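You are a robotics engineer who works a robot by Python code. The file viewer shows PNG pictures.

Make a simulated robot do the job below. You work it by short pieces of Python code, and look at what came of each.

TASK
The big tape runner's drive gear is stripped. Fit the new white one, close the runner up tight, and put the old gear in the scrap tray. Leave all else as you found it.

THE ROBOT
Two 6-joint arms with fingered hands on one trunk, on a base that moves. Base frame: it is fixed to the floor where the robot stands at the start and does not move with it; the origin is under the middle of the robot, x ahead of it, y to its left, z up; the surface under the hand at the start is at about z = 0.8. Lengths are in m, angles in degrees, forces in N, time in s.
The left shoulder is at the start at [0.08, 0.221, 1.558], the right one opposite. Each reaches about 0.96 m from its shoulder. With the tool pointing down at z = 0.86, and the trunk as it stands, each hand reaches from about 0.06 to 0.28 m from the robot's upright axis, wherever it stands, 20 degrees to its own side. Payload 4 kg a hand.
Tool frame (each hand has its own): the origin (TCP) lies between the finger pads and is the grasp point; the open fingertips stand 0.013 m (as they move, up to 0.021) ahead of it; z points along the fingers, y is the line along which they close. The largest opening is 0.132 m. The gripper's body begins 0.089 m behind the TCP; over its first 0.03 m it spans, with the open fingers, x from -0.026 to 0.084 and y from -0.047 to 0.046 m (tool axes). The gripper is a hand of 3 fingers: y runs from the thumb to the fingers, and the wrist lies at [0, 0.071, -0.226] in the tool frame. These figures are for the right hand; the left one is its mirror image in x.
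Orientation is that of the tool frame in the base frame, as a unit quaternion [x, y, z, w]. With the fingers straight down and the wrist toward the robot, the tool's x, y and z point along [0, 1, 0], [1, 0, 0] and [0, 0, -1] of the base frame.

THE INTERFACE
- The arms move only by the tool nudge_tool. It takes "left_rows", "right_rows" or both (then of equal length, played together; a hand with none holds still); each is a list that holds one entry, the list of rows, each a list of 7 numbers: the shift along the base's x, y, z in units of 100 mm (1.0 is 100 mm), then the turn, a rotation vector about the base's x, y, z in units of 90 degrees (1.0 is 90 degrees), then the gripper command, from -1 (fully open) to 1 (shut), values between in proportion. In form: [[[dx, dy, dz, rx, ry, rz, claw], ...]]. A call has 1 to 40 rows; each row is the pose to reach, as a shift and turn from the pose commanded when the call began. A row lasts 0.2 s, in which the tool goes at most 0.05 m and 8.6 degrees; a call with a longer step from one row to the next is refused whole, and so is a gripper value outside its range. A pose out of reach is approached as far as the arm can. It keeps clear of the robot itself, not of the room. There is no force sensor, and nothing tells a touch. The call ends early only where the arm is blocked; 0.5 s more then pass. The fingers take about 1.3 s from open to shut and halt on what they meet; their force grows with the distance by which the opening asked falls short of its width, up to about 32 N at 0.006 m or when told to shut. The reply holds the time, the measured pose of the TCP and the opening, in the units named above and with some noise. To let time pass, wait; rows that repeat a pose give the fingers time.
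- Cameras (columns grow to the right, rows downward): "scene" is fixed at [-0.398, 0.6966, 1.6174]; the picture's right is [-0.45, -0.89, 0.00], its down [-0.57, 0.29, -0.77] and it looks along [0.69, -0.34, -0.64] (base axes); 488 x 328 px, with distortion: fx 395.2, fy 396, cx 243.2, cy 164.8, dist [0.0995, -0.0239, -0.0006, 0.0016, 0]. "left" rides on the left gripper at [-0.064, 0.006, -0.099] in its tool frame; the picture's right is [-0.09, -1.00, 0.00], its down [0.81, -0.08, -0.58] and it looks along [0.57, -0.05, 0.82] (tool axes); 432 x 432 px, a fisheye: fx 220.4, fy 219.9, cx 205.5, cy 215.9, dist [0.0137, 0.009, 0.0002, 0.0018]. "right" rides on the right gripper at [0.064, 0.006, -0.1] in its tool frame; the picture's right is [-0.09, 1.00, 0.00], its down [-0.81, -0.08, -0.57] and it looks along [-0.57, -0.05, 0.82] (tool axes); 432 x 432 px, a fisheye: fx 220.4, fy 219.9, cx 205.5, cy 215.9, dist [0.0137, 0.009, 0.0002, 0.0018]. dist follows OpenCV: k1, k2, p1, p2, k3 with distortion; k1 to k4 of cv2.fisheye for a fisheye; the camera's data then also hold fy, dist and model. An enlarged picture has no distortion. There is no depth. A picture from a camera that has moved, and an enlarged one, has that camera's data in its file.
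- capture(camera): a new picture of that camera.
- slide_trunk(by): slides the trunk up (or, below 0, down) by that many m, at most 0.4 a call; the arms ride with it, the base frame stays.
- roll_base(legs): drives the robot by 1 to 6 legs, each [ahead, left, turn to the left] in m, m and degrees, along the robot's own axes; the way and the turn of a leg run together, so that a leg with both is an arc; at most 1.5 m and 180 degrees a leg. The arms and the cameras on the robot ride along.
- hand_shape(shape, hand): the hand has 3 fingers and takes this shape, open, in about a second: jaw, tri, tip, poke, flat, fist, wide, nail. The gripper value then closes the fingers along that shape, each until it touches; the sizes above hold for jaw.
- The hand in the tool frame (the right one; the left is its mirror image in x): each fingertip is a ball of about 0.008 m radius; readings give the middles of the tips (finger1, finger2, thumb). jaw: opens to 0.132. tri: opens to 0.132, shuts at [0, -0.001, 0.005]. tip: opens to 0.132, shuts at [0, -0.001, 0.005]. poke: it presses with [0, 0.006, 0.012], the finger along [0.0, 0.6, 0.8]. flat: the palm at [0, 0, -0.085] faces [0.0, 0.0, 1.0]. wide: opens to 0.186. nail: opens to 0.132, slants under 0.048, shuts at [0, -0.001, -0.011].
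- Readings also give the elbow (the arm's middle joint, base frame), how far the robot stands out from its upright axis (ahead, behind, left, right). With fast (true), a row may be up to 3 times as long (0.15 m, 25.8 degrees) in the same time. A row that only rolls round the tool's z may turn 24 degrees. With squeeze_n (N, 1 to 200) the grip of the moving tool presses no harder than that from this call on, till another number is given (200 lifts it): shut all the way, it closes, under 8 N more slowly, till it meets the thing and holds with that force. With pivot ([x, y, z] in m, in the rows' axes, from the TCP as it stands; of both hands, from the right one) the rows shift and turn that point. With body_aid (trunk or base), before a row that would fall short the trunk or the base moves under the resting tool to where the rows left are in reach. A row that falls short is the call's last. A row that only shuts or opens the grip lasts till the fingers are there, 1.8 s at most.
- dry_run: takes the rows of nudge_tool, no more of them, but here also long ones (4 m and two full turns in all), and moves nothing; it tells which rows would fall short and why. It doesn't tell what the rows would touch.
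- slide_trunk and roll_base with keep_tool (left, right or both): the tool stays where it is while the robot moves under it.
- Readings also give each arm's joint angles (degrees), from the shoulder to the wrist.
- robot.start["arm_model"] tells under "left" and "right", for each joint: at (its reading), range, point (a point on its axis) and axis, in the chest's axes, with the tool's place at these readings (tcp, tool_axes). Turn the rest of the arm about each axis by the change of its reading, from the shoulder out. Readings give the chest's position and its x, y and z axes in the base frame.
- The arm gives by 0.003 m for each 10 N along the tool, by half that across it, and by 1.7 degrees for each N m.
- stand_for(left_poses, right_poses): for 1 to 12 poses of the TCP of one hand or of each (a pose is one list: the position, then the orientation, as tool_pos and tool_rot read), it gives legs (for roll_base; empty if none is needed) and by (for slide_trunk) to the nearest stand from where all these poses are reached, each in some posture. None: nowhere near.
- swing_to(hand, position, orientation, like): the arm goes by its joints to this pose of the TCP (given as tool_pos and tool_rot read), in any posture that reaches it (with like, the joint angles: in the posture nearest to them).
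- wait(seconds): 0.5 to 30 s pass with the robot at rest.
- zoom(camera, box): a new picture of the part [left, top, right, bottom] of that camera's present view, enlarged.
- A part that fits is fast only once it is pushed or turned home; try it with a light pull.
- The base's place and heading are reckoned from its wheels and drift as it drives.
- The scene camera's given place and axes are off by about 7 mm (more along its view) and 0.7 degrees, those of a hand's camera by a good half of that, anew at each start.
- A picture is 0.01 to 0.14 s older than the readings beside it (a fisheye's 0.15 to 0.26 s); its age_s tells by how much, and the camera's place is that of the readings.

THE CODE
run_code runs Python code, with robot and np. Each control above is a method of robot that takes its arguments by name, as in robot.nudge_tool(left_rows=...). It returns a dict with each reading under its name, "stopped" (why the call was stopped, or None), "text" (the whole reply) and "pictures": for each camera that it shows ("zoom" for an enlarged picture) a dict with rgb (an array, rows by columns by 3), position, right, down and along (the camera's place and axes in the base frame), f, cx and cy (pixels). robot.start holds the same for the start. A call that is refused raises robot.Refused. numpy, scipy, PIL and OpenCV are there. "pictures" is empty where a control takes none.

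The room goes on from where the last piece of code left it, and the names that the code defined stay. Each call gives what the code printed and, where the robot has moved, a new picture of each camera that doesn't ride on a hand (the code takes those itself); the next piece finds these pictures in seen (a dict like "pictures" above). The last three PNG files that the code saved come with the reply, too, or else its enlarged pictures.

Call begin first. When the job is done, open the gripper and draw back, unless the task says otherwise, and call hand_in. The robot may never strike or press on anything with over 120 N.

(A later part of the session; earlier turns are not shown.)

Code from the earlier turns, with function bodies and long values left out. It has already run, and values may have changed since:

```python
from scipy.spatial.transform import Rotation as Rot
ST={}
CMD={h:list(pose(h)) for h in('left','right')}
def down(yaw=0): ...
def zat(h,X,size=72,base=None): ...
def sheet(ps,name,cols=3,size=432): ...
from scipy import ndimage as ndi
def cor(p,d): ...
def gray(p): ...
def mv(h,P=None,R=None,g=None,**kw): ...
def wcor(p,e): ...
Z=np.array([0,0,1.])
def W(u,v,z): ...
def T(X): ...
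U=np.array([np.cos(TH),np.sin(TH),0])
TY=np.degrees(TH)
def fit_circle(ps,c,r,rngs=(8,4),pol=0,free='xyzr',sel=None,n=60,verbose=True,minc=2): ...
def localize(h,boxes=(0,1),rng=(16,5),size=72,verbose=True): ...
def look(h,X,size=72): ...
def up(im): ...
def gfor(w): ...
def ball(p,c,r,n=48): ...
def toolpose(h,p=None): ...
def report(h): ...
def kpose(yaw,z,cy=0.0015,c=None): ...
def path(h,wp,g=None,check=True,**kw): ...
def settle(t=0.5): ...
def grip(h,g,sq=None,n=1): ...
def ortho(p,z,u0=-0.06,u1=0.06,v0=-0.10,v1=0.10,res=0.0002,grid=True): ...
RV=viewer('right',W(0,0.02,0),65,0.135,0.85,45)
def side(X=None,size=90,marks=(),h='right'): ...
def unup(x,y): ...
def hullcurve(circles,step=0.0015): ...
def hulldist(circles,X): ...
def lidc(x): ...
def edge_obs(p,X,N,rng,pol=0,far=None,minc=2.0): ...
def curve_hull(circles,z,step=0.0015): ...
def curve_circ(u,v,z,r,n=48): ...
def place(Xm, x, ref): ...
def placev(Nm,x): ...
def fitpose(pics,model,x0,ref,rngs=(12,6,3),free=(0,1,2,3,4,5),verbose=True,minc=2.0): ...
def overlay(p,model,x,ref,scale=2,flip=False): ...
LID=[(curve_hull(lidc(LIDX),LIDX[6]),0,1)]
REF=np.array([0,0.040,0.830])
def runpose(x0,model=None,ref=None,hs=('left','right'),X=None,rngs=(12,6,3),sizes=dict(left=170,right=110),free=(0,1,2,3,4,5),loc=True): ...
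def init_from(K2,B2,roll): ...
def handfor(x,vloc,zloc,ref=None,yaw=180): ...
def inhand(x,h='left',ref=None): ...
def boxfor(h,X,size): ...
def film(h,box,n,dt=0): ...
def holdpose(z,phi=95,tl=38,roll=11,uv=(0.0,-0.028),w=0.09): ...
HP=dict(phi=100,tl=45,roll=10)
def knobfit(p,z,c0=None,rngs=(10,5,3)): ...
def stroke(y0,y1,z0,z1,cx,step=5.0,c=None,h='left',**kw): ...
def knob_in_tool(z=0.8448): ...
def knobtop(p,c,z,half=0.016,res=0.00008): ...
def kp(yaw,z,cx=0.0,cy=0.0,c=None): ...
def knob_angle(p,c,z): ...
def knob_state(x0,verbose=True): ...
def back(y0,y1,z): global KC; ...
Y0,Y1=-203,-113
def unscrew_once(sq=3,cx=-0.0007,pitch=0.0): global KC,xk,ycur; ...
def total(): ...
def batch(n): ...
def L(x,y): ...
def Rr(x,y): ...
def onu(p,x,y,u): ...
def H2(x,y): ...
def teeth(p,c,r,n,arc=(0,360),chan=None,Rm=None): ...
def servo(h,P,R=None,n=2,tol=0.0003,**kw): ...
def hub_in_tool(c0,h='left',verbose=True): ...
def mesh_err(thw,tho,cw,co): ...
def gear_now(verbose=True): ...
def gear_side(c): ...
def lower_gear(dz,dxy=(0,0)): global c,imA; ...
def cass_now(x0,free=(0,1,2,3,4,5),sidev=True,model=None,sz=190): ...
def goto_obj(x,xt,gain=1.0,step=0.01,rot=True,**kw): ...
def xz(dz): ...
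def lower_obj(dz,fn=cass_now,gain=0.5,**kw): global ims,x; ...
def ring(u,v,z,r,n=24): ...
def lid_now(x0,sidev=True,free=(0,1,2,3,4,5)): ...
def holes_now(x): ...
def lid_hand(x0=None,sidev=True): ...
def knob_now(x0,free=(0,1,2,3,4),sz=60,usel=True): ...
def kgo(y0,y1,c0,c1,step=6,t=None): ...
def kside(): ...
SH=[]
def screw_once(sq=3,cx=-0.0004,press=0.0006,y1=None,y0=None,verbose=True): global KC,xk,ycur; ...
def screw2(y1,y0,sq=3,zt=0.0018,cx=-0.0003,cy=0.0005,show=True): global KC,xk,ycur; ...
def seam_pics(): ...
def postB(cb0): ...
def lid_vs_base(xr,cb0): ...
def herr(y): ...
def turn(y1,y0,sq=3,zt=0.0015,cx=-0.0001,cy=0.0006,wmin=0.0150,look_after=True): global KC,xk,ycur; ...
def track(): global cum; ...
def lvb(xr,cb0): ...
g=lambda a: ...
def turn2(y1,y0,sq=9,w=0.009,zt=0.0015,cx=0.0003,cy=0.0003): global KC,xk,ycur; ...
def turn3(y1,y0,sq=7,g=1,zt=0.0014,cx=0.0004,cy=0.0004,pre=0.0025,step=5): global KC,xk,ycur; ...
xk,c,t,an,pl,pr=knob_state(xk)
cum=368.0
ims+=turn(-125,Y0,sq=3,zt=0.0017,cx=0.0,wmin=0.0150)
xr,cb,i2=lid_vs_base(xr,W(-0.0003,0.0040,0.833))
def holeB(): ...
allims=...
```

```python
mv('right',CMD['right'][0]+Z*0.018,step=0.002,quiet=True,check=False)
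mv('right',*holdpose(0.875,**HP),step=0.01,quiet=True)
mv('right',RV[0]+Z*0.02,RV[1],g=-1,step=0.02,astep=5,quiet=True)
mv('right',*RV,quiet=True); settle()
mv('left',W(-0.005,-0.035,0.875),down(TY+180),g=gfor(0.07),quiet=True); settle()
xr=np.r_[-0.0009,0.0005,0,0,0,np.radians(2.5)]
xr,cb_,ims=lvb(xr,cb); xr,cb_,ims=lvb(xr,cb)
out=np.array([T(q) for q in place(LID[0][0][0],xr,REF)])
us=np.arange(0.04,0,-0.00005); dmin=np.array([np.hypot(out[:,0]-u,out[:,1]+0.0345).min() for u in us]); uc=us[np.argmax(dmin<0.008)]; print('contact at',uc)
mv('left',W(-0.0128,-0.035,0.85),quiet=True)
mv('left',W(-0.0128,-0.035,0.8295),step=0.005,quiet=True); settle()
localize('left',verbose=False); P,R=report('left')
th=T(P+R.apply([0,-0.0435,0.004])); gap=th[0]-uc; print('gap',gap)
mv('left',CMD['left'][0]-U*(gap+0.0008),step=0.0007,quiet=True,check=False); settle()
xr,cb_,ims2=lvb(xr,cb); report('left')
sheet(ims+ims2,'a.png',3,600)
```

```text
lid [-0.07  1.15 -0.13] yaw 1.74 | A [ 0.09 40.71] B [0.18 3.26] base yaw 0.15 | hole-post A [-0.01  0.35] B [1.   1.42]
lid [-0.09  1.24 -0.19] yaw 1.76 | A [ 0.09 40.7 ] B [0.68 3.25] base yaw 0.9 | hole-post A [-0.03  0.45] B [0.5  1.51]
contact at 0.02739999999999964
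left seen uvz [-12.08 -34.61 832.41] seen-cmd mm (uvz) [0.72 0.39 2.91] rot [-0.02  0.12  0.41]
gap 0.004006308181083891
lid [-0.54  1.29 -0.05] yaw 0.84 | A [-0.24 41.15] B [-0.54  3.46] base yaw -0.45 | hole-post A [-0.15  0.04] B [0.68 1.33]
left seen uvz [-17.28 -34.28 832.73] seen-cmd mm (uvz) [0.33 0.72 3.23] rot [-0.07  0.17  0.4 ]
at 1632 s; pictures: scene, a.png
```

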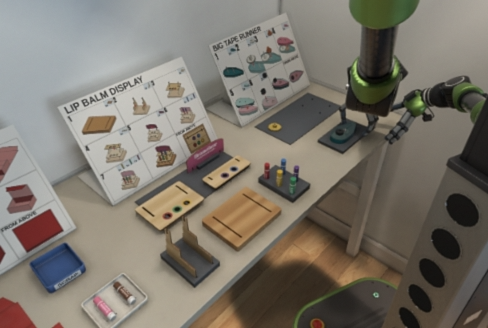

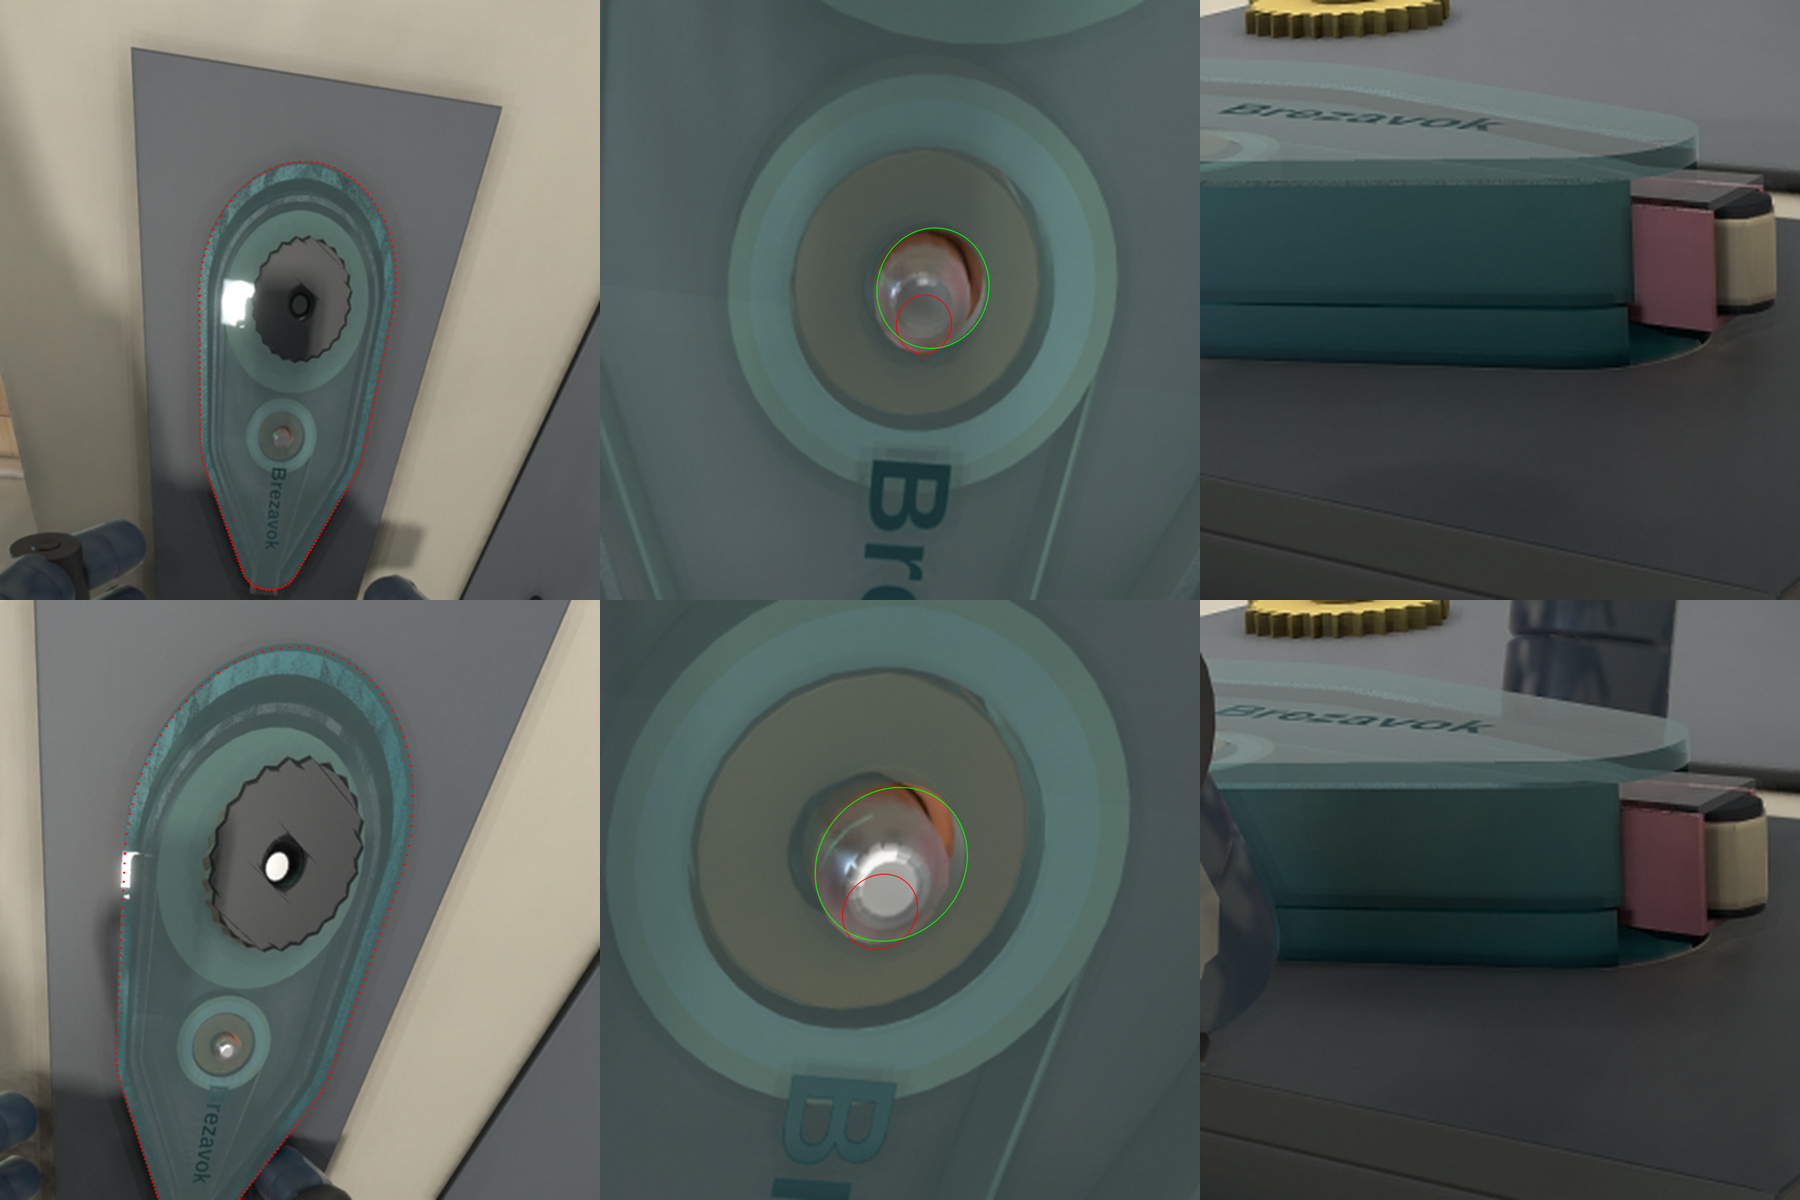

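```python
allims=[]
for k in range(2):
    mv('left',CMD['left'][0]-U*0.0007,n=2,quiet=True,check=False); settle(1)
    xr,cb_,ims2=lvb(xr,cb); report('left'); allims+=[up(look('right',W(0,0.0,0.822),125))]+ims2[1:]
sheet(allims,'a.png',3,600)
```

```text
lid [-0.65  1.29 -0.11] yaw 0.05 | A [-0.34 40.73] B [-0.67  3.44] base yaw -0.52 | hole-post A [-0.16  0.46] B [0.21 1.36]
left seen uvz [-18.8  -35.15 832.66] seen-cmd mm (uvz) [-0.49 -0.15  3.16] rot [-0.02  0.12  0.41]
lid [-0.1   1.23 -0.22] yaw -0.25 | A [ 0.2  40.73] B [-0.07  3.44] base yaw -0.42 | hole-post A [-0.16  0.4 ] B [-0.05  1.29]
left seen uvz [-18.48 -35.37 831.81] seen-cmd mm (uvz) [ 0.52 -0.37  2.31] rot [-0.05  0.14  0.41]
at 1635 s; pictures: scene, a.png
```

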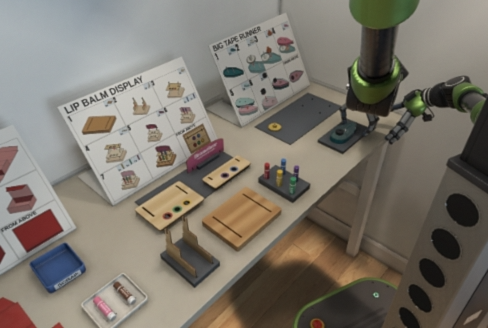

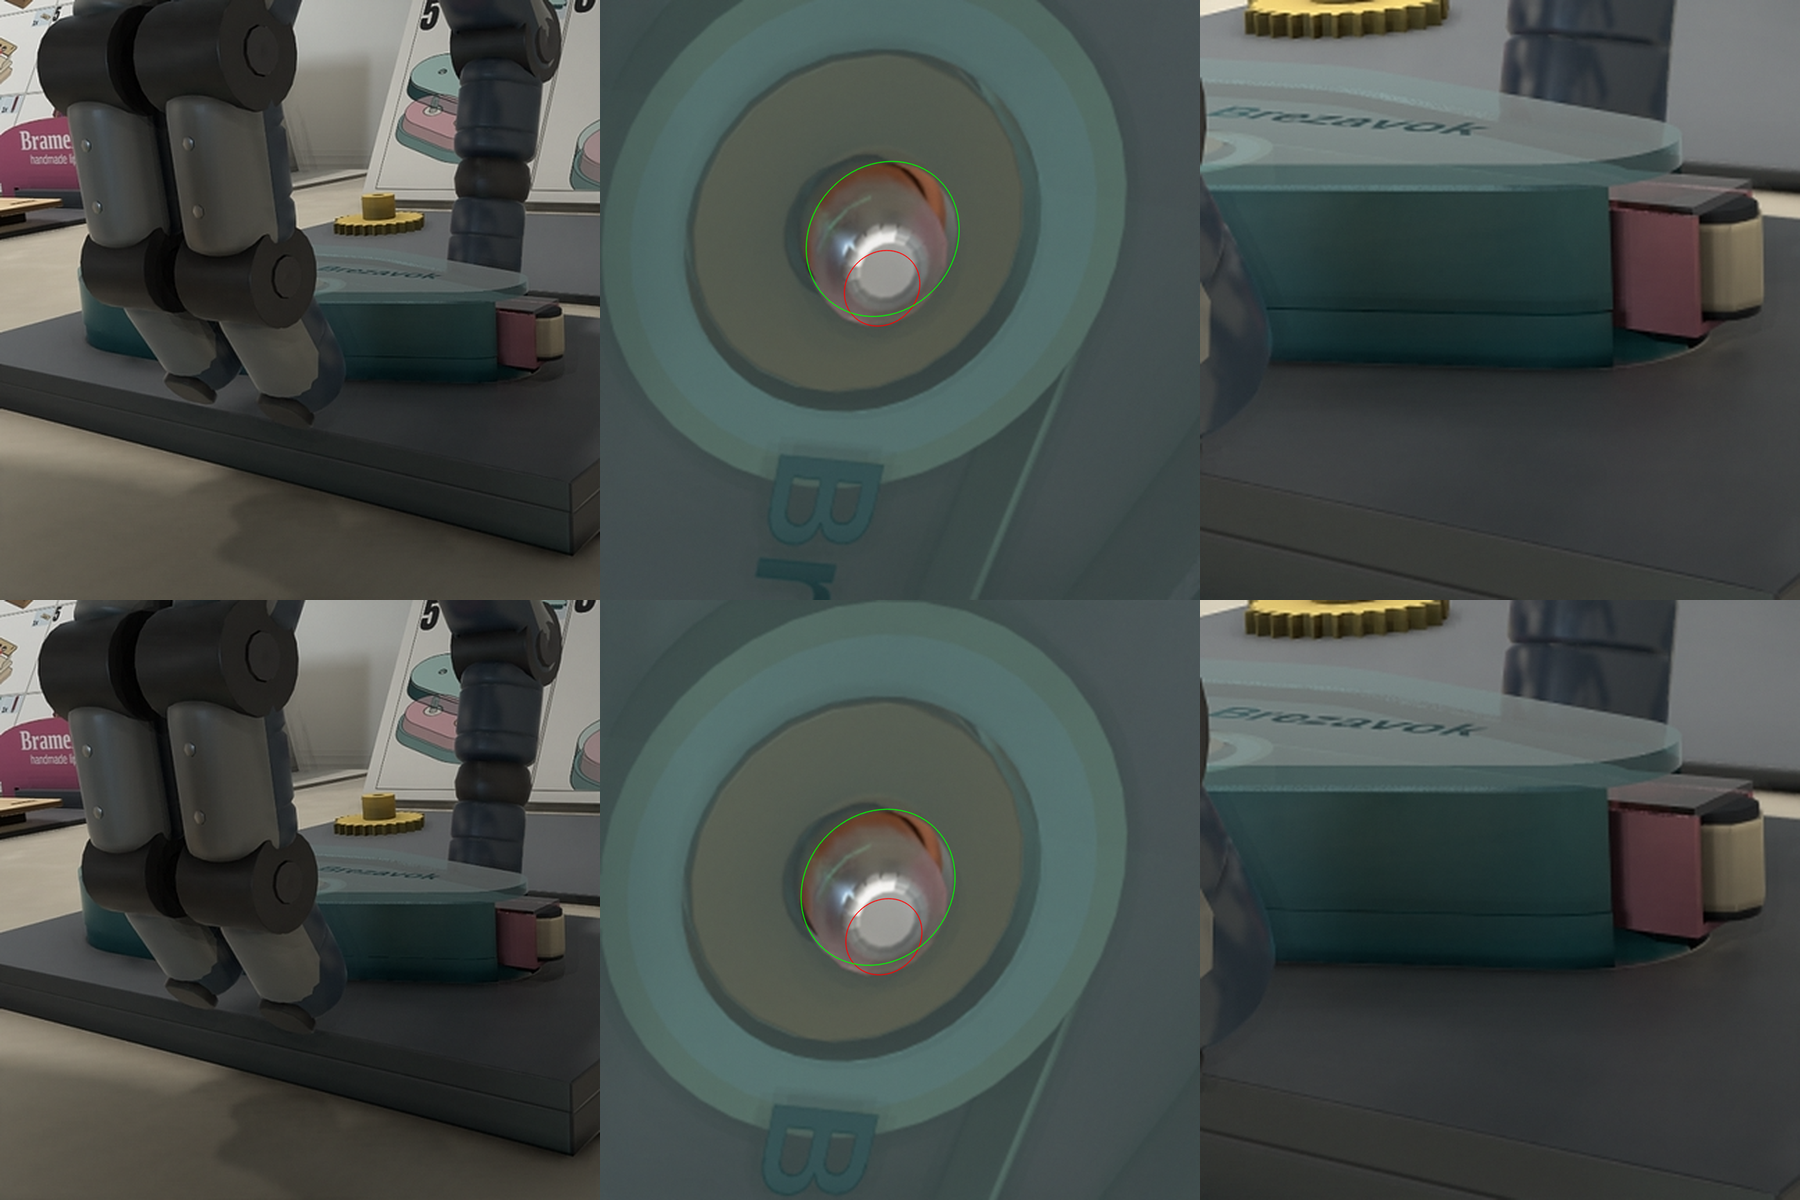

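```python
mv('left',CMD['left'][0]+U*0.005,step=0.002,quiet=True,check=False)
mv('left',CMD['left'][0]+Z*0.042,step=0.01,quiet=True)
xk[:3]=[0.0001,0.0007,0.0001]
KC=np.r_[place(np.array([[0,0.04,0.8448]]),xk,REF)[0][:2],0]
mv('left',*kp(-155,0.872),g=gfor(0.038),quiet=True); ycur=-155
mv('left',*kp(-155,0.8450),step=0.006,quiet=True); settle()
ims=turn(-155,Y0,sq=3,zt=0.0020,cx=0.0,wmin=0.0165); d=track()
ims=ims[:2]+[up(look('right',W(-0.011,-0.048,0.817),36))]
i2=turn(-165,Y0,sq=3,zt=0.0020,cx=0.0,wmin=0.0165); track(); ims+=i2[:2]+[up(look('right',W(-0.011,-0.048,0.817),36))]
sheet(ims,'a.png',3,600)
```

```text
left grip 0.0191 [[-0.0113, 0.0178, 0.0042], [0.0125, 0.0176, 0.0058], [-0.0005, -0.0171, 0.004]] None
  start in tool [-0.3 -0.1  2.5] end 0.0191 [[-0.0113, 0.0178, 0.0042], [0.0125, 0.0176, 0.0058], [-0.0005, -0.0171, 0.004]]
left grip 0.0382 [[-0.0123, 0.027, 0.0043], [0.0116, 0.0259, 0.0056], [0.0008, -0.0281, 0.0041]] None
knob uvz [-0.63  0.71  0.05] angle (20.0, 5.909852384076879) in tool [0.52 0.21 1.49]
   turned -42.0 cumulative 200.0
left grip 0.0208 [[-0.0121, 0.0179, 0.0052], [0.0125, 0.0177, 0.0056], [0.0003, -0.0201, 0.0028]] None
  start in tool [-0.5  0.7  1.9] end 0.0202 [[-0.0121, 0.0179, 0.0052], [0.0125, 0.0191, 0.0051], [0.0006, -0.0188, 0.0035]]
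left grip 0.0371 [[-0.0117, 0.0268, 0.0055], [0.0122, 0.0269, 0.005], [-0.0005, -0.028, 0.0034]] None
knob uvz [-0.26  0.93  0.02] angle (15.0, 6.997228505819345) in tool [-0.23  1.11  2.86]
   turned -5.0 cumulative 195.0
at 1659 s; pictures: scene, a.png
```

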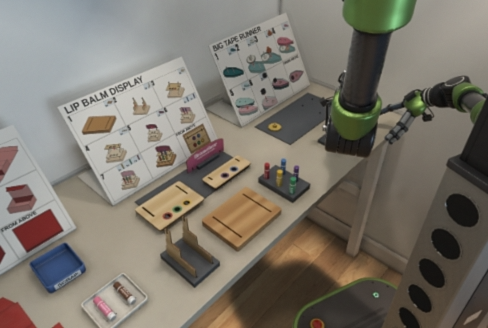

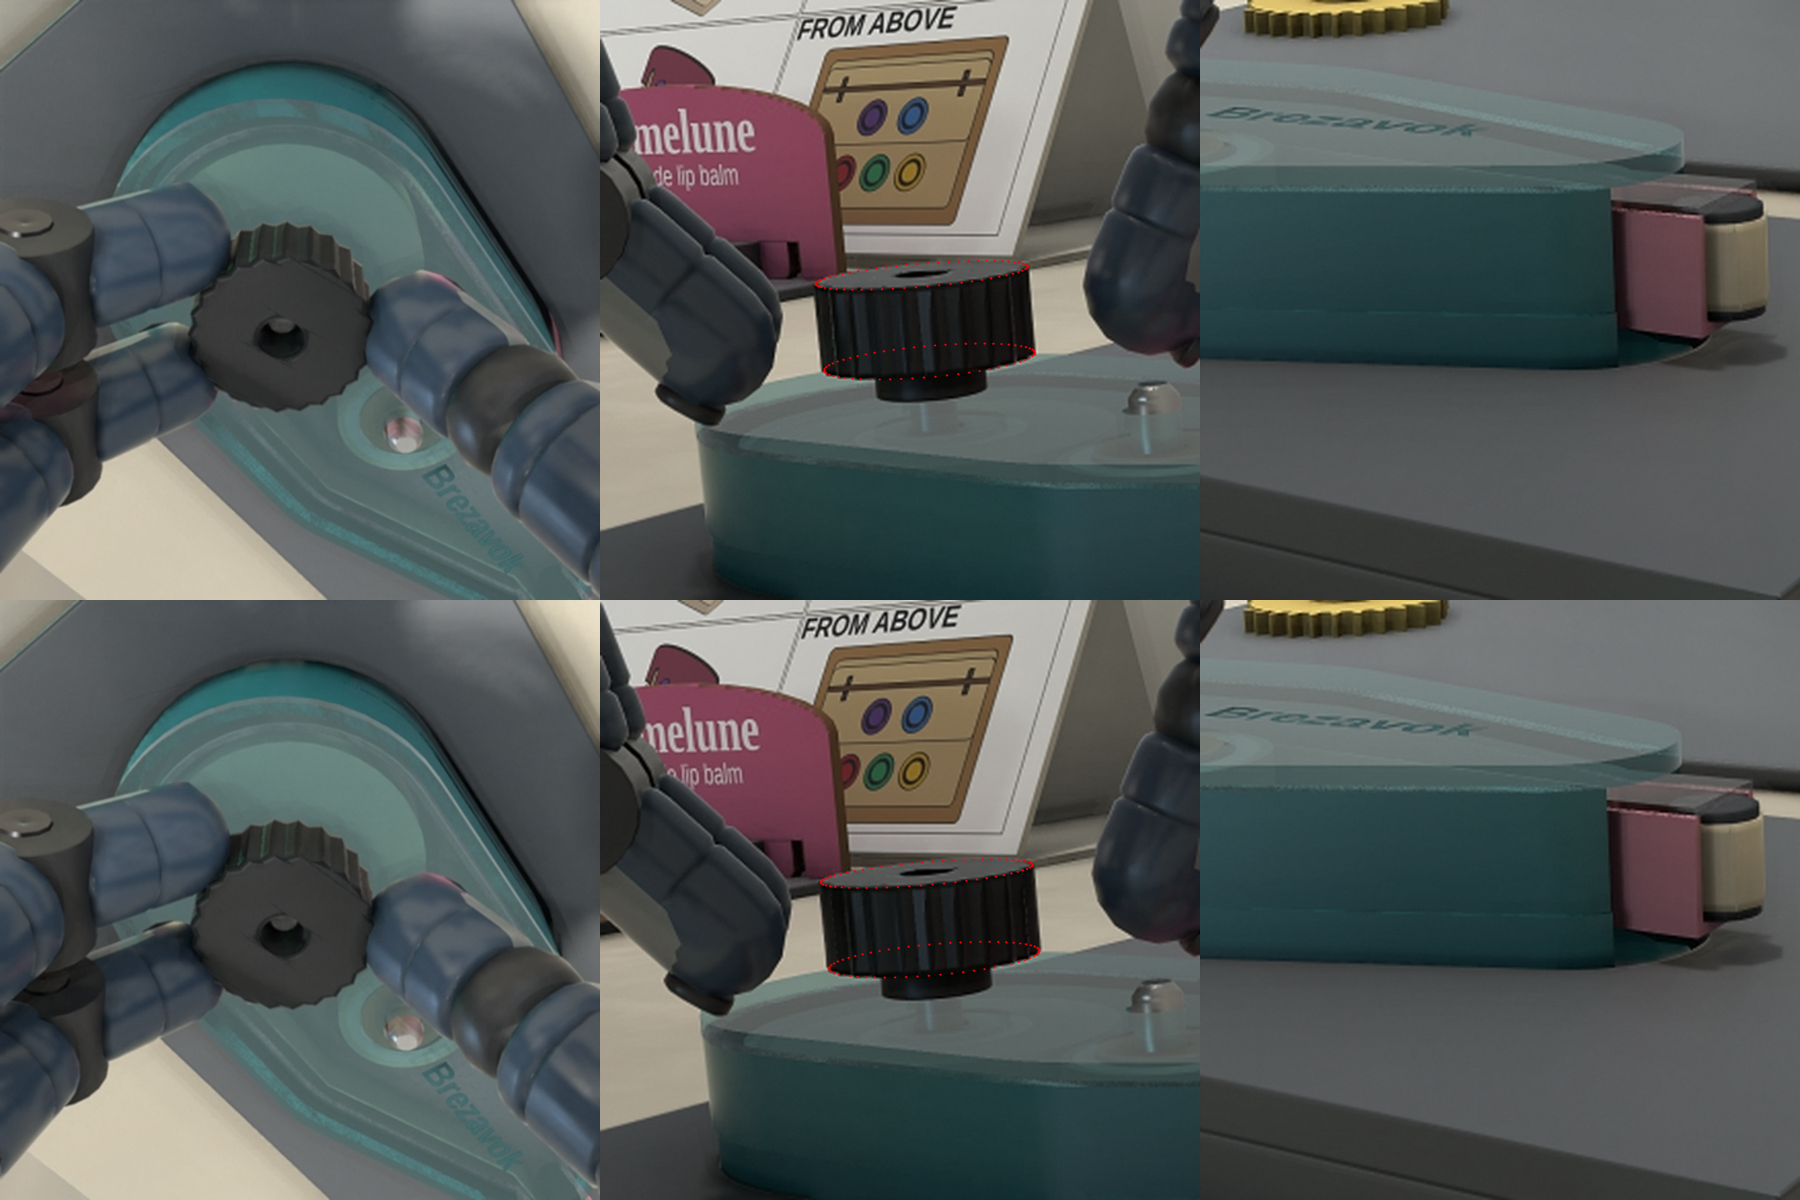

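```python
KC=np.r_[place(np.array([[0,0.04,0.8448]]),xk,REF)[0][:2],0]
mv('left',CMD['left'][0]+Z*0.02,step=0.008,quiet=True)
mv('left',*kp(-165,0.8795),quiet=True); ycur=-165; settle()
mv('right',RV[0]+Z*0.02,quiet=True)
mv('right',*holdpose(0.875,**HP),g=gfor(0.09),step=0.02,astep=5,quiet=True)
mv('right',*holdpose(0.850,**HP),step=0.006,quiet=True)
for z,du in ((0.840,0),(0.835,-0.0005),(0.832,-0.001),(0.830,-0.0012)):
    P,R=holdpose(z,**HP); mv('right',P+U*du,R,step=0.002,quiet=True)
settle(); h1=holeB()
def angle_now():
    c=KC+Z*0.8449; p=wcor(cor(zat('left',c,90),'left'),np.zeros(6)); gray(p)
    cc,_=fit_circle([p],c,0.0034,rngs=(16,6),free='xy',verbose=False); a=knob_angle2(p,cc); return a,knobtop(p,cc,cc[2])
def knob_angle2(p,c):
    t=T(c); res=0.00008; im=ortho(p,c[2],t[0]-0.008,t[0]+0.008,t[1]-0.008,t[1]+0.008,res,grid=False).astype(float).mean(2)
    n=im.shape[0]; yy,xx=np.mgrid[:im.shape[0],:im.shape[1]]; X=(xx-n/2)*res*1000;Y=-(yy-n/2)*res*1000; r=np.hypot(X,Y)
    hp=ndi.gaussian_filter(im,1.0)-ndi.gaussian_filter(im,3.5); m=(r>4.3)&(r<6.5); sc=[]
    for a in np.arange(0,180,1.0):
        d=-X[m]*np.sin(np.radians(a))+Y[m]*np.cos(np.radians(a)); s=0
        for sg in (-1,1):
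            s+=max(-np.clip(hp[m][np.abs(d-sg*d0)<0.12],-3,3).mean() for d0 in (3.2,3.35,3.5,3.65))
        sc.append(s)
    return float(np.argmax(ndi.gaussian_filter1d(sc,1.5,mode='wrap')))
def turn4(y1,y0,sq=8,w=0.009,zt=0.0014,cx=0.0004,cy=0.0002,pre=0.002):
    global xk,KC,ycur
    KC=np.r_[place(np.array([[0,0.04,0.8448]]),xk,REF)[0][:2],0]; ztop=0.8448+xk[2]
    if ycur!=y1: back(ycur,y1,ztop+zt-0.0022)
    for i in range(4):
        localize('left',verbose=False); P,R=toolpose('left'); t=R.inv().apply(KC+[0,0,ztop]-P); e=t-[cx,cy,zt]
        if np.abs(e).max()<0.00045 or i==3: break
        mv('left',CMD['left'][0]+0.75*R.apply(e),n=1,quiet=True,check=False); settle()
    P0,R0=CMD['left']; err=P-P0; log=[]; ims=[]
    def note():
        a,im=angle_now(); log.append(a); ims.append(im)
    grip('left',gfor(0.015),3)
    mv('left',P0-Z*pre,n=1,quiet=True,check=False)
    grip('left',gfor(w),sq); note()
    n=int(np.ceil(abs(y1-y0)/5)); wp=[]; e1=np.r_[herr(y0)[:2],err[2]]
    for i in range(1,n+1):
        Rz=Rot.from_euler('z',(y0-y1)*i/n,degrees=True); f=i/n*abs(y1-y0)/90
        wp.append((KC+Rz.apply(P-KC)-(err*(1-f)+e1*f)-Z*pre,Rz*R0))
    path('left',wp); note()
    print('  start in tool',(t*1000).round(1),'end',ST['left_grip_width'],ST['left_fingertips'])
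    mv('left',CMD['left'][0]+Z*pre*0.5,g=gfor(0.022),n=3,quiet=True,check=False,squeeze_n=3); mv('left',CMD['left'][0]+Z*pre*0.5,g=gfor(0.038),n=2,quiet=True,check=False); ycur=y0; settle(1)
    xk,c,t,an,pl,pr=knob_state(xk); SH.append((xk.copy(),an)); print('  angles: gripped, turned',log,'released',an)
    return ims+[knobtop(pl,c,c[2])]
mv('left',*kp(-165,0.8448),step=0.006,quiet=True); settle()
ims=turn4(-165,Y0); d=track()
sheet(ims+h1+[up(look('right',W(-0.011,-0.048,0.817),45))],'a.png',3,600)
```

```text
left grip 0.0192 [[-0.0122, 0.0189, 0.0038], [0.0123, 0.0175, 0.0053], [0.0003, -0.0174, 0.0041]] None
left grip 0.0202 [[-0.0116, 0.0159, 0.0031], [0.0114, 0.0145, 0.0031], [-0.0005, -0.0171, 0.003]] None
  start in tool [0.5 0.2 1.7] end 0.0193 [[-0.0116, 0.0159, 0.0031], [0.0123, 0.014, 0.0042], [-0.0005, -0.0171, 0.003]]
knob uvz [-0.63  0.75 -0.13] angle (156.0, 8.487029411049855) in tool [ 1.78 -0.75  1.51]
  angles: gripped, turned [9.0, 156.0] released 156.0
   turned -39.0 cumulative 156.0
at 1690 s; pictures: scene, a.png
```

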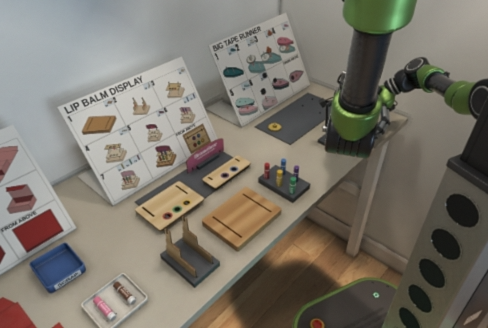

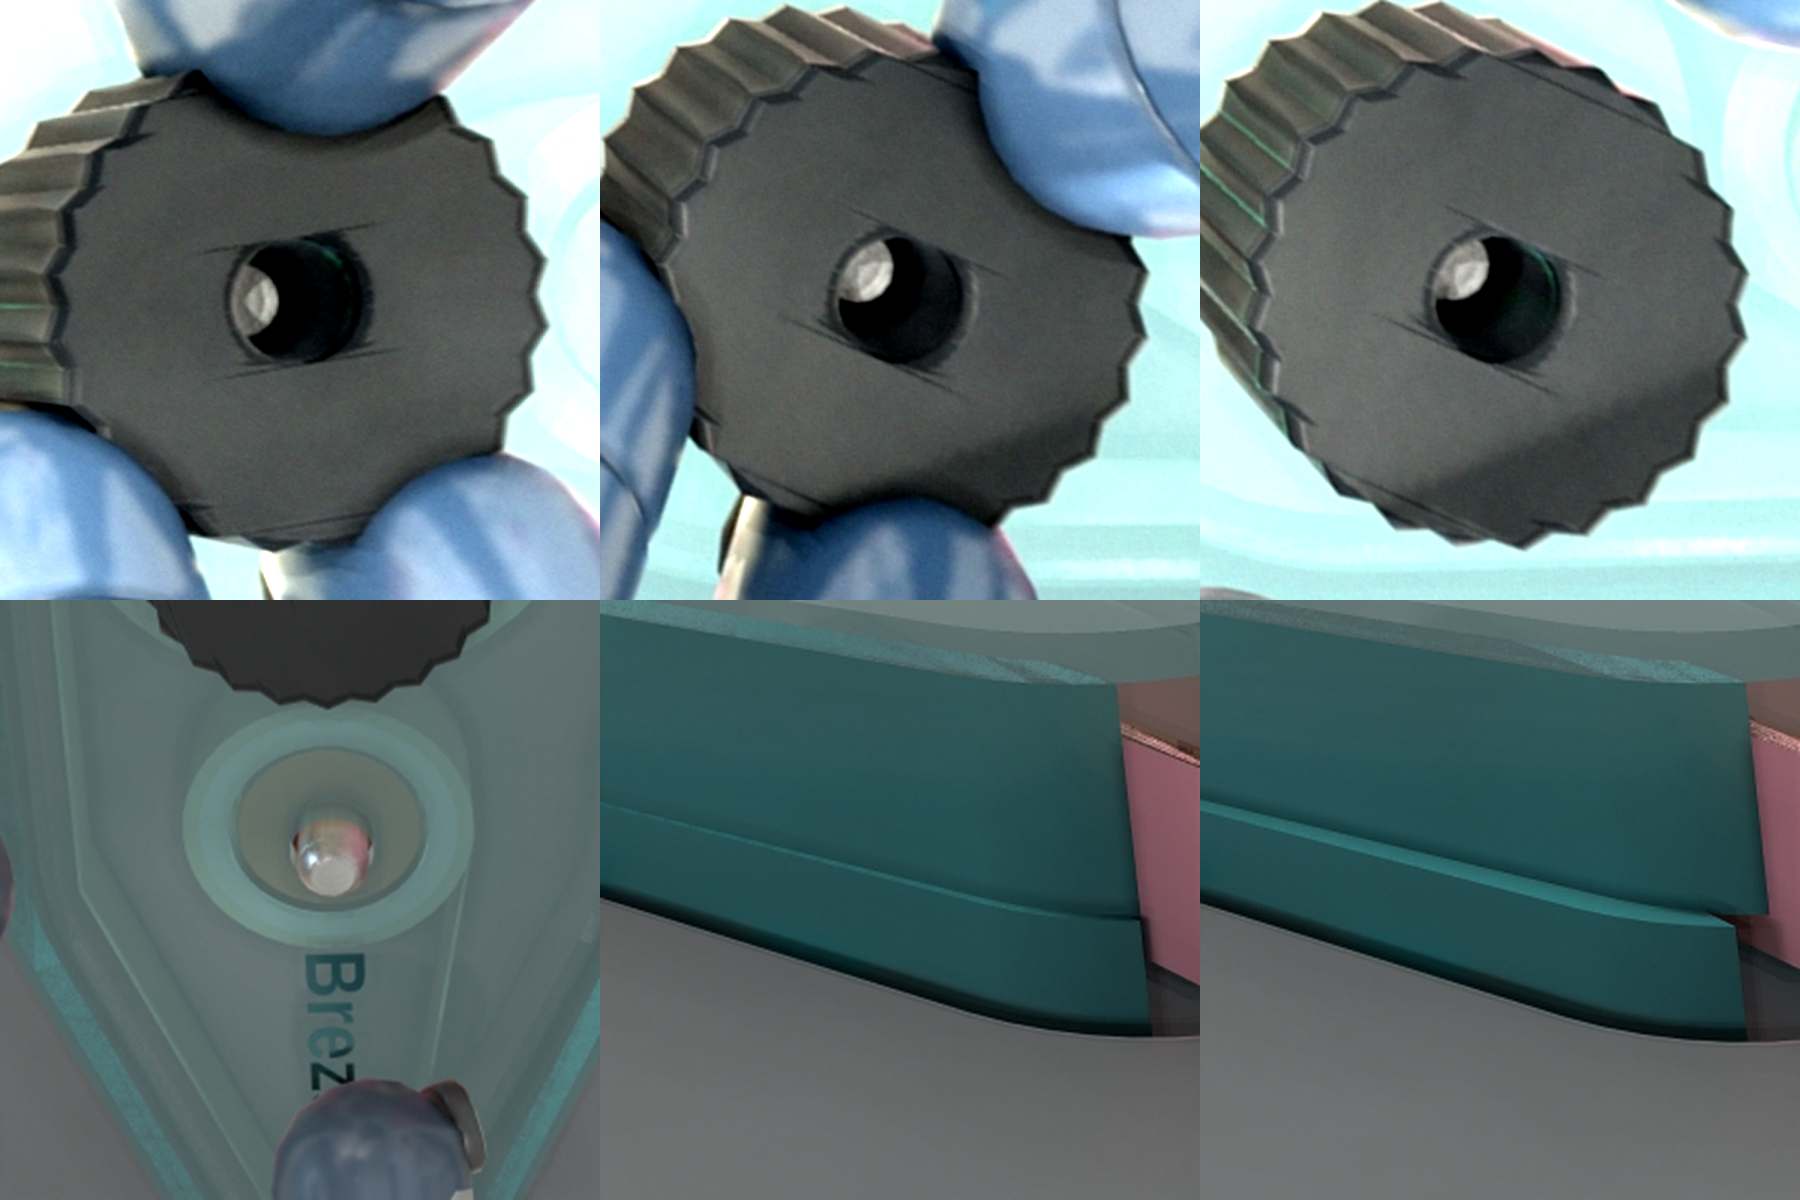

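```python
DIRN=1
ims=turn4(Y0,-158,cx=0.0); d=track()
if cum<235:
    i2=turn(Y0,Y0+min(70,255-cum+6),sq=3,zt=0.0018,cx=0.0,wmin=0.015); d=track(); ims+=i2
sheet(ims,'a.png',3,600)
```

```text
left grip 0.0192 [[-0.0115, 0.0166, 0.005], [0.0117, 0.0166, 0.0045], [0.0003, -0.0182, 0.0046]] None
left grip 0.0199 [[-0.0123, 0.0154, 0.0039], [0.0125, 0.0158, 0.0044], [0.0009, -0.0151, 0.0025]] None
  start in tool [0.2 0.6 1.3] end 0.0196 [[-0.0123, 0.0154, 0.0039], [0.0119, 0.0174, 0.0042], [0.0009, -0.0151, 0.0025]]
knob uvz [-0.45  0.31  0.26] angle (14.0, 7.827741924219008) in tool [ 0.27 -0.29  1.48]
  angles: gripped, turned [154.0, 12.0] released 14.0
   turned 38.0 cumulative 194.0
left grip 0.0192 [[-0.0118, 0.0185, 0.0055], [0.0122, 0.0161, 0.0051], [0.0001, -0.0185, 0.0043]] None
  start in tool [-0.8  1.2  2.4] end 0.0182 [[-0.0123, 0.0158, 0.0047], [0.0122, 0.0161, 0.0051], [0.0002, -0.0162, 0.0043]]
left grip 0.0364 [[-0.0129, 0.0271, 0.0051], [0.0119, 0.0261, 0.0052], [-0.0003, -0.0276, 0.0048]] None
knob uvz [-0.63 -0.04  0.3 ] angle (70.0, 6.915129304386309) in tool [-0.78  1.19  1.41]
   turned 56.0 cumulative 250.0
at 1713 s; pictures: scene, a.png
```

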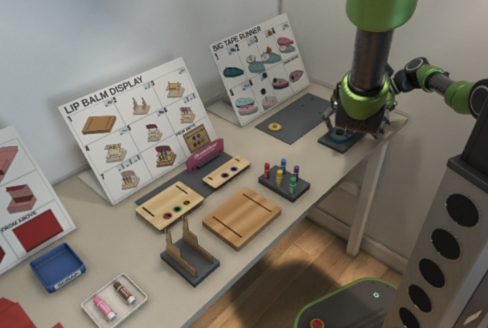

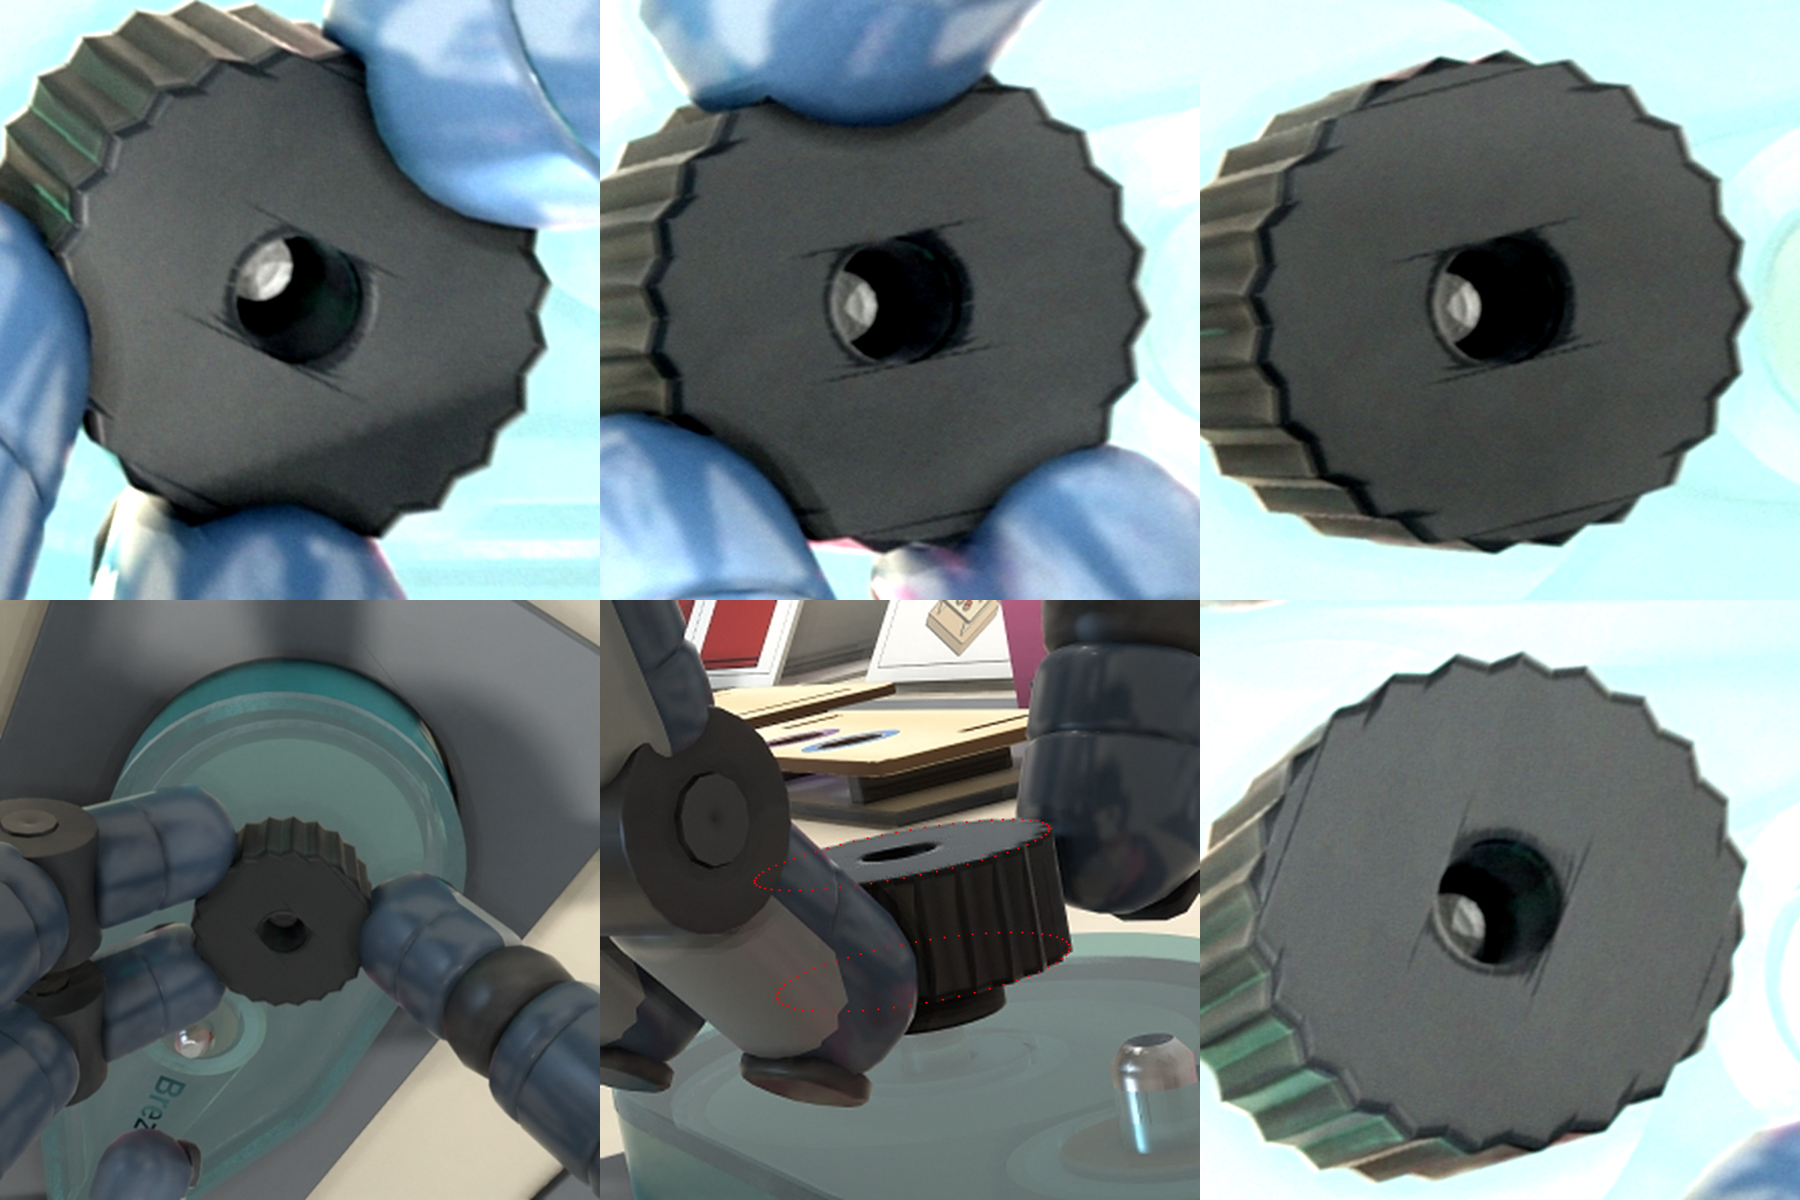

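```python
KC=np.r_[place(np.array([[0,0.04,0.8448]]),xk,REF)[0][:2],0]
mv('left',CMD['left'][0]+Z*0.02,step=0.008,quiet=True)
mv('left',*kp(-160,0.8795),quiet=True); ycur=-160
mv('right',CMD['right'][0]+Z*0.018,step=0.002,quiet=True,check=False)
mv('right',*holdpose(0.875,**HP),step=0.01,quiet=True)
mv('right',RV[0]+Z*0.02,RV[1],g=-1,step=0.02,astep=5,quiet=True)
mv('right',*RV,quiet=True); settle()
mv('left',W(-0.005,-0.035,0.875),down(TY+180),g=gfor(0.07),quiet=True); settle()
xr=np.r_[-0.0007,0.0005,0,0,0,np.radians(2.0)]
xr,cb_,ims=lvb(xr,cb); xr,cb_,ims=lvb(xr,cb)
out=np.array([T(q) for q in place(LID[0][0][0],xr,REF)])
us=np.arange(0.04,0,-0.00005); dmin=np.array([np.hypot(out[:,0]-u,out[:,1]+0.0345).min() for u in us]); uc=us[np.argmax(dmin<0.008)]; print('contact at',uc)
mv('left',W(-0.0128,-0.035,0.85),quiet=True)
mv('left',W(-0.0128,-0.035,0.8295),step=0.005,quiet=True); settle()
localize('left',verbose=False); P,R=report('left')
th=T(P+R.apply([0,-0.0435,0.004])); gap=th[0]-uc; print('gap',gap)
mv('left',CMD['left'][0]-U*(gap+0.0008),step=0.0007,quiet=True,check=False); settle()
xr,cb_,ims2=lvb(xr,cb); report('left')
sheet(ims+ims2,'a.png',3,600)
```

```text
lid [-0.77  0.5  -0.03] yaw 2.37 | A [-0.54 40.34] B [-0.2   2.84] base yaw 0.52 | hole-post A [-0.08  0.07] B [1.09 1.2 ]
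lid [-0.77  0.5  -0.03] yaw 2.38 | A [-0.53 40.33] B [-0.72  3.08] base yaw -0.28 | hole-post A [-0.08  0.08] B [1.61 0.96]
contact at 0.02769999999999965
left seen uvz [-11.94 -34.49 832.48] seen-cmd mm (uvz) [0.86 0.51 2.98] rot [ 0.03 -0.07  0.18]
gap 0.003864769972445413
lid [-1.3   0.29 -0.19] yaw 2.47 | A [-0.52 40.66] B [-0.02  3.31] base yaw 0.77 | hole-post A [-0.62 -0.46] B [0.44 0.52]
left seen uvz [-17.21 -34.65 832.65] seen-cmd mm (uvz) [0.25 0.35 3.15] rot [0.07 0.   0.12]
at 1730 s; pictures: scene, a.png
```

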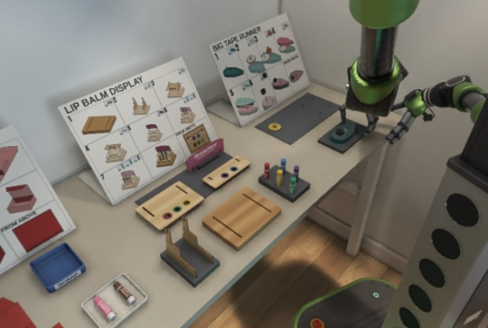

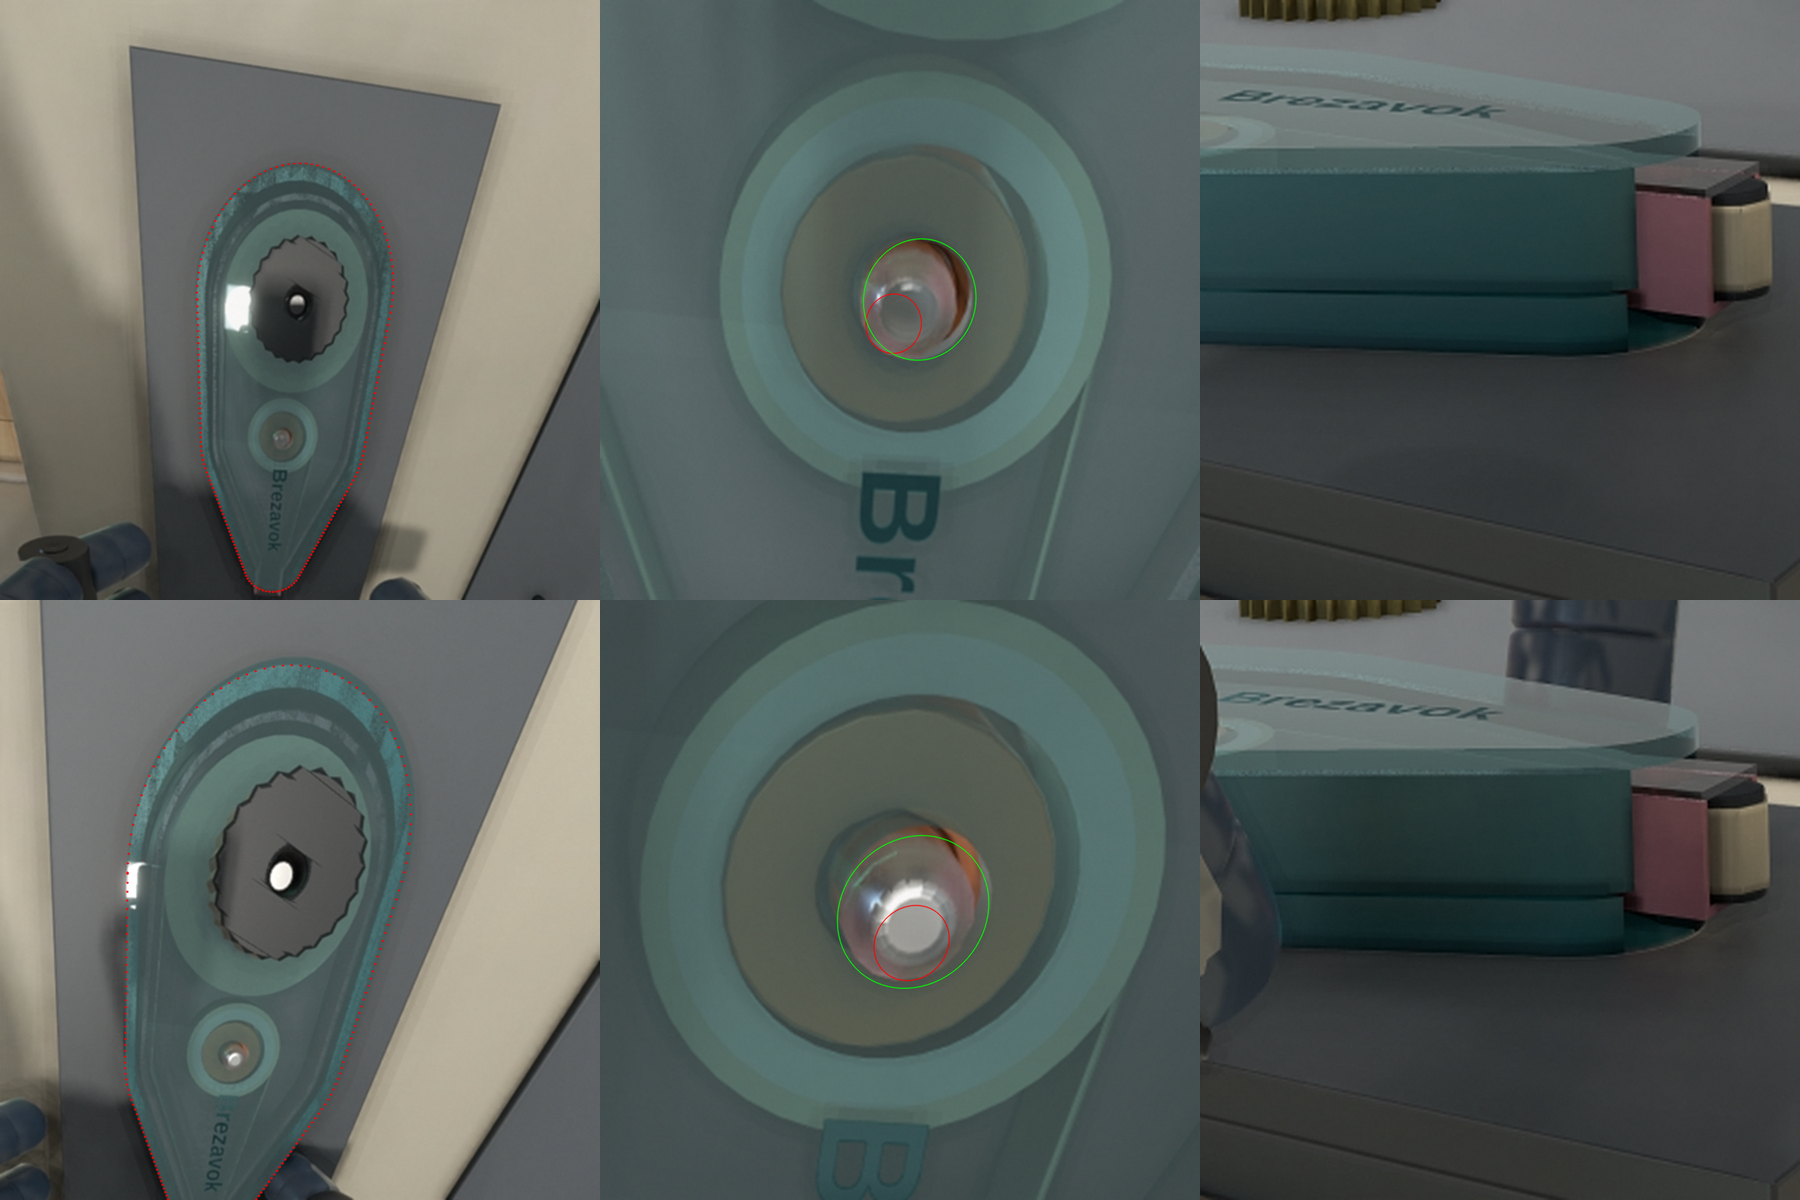

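```python
allims=[]
for k in range(2):
    mv('left',CMD['left'][0]-U*0.0008,n=2,quiet=True,check=False); settle(1)
    xr,cb_,ims2=lvb(xr,cb); report('left'); allims+=[up(look('right',W(0,0.0,0.822),125))]+ims2[1:]
sheet(allims,'a.png',3,600)
```

```text
lid [-1.26  0.03 -0.26] yaw 2.52 | A [-0.62 40.52] B [-0.    3.19] base yaw 0.94 | hole-post A [-0.49 -0.57] B [0.49 0.39]
left seen uvz [-17.1  -34.87 832.46] seen-cmd mm (uvz) [1.17 0.13 2.96] rot [ 0.05 -0.04  0.17]
lid [-1.44 -0.17 -0.3 ] yaw 1.86 | A [-0.61 40.4 ] B [-0.62  3.04] base yaw -0.02 | hole-post A [-0.68 -0.66] B [0.51 0.32]
left seen uvz [-17.93 -34.66 831.79] seen-cmd mm (uvz) [1.14 0.34 2.29] rot [ 0.07 -0.08  0.16]
at 1733 s; pictures: scene, a.png
```

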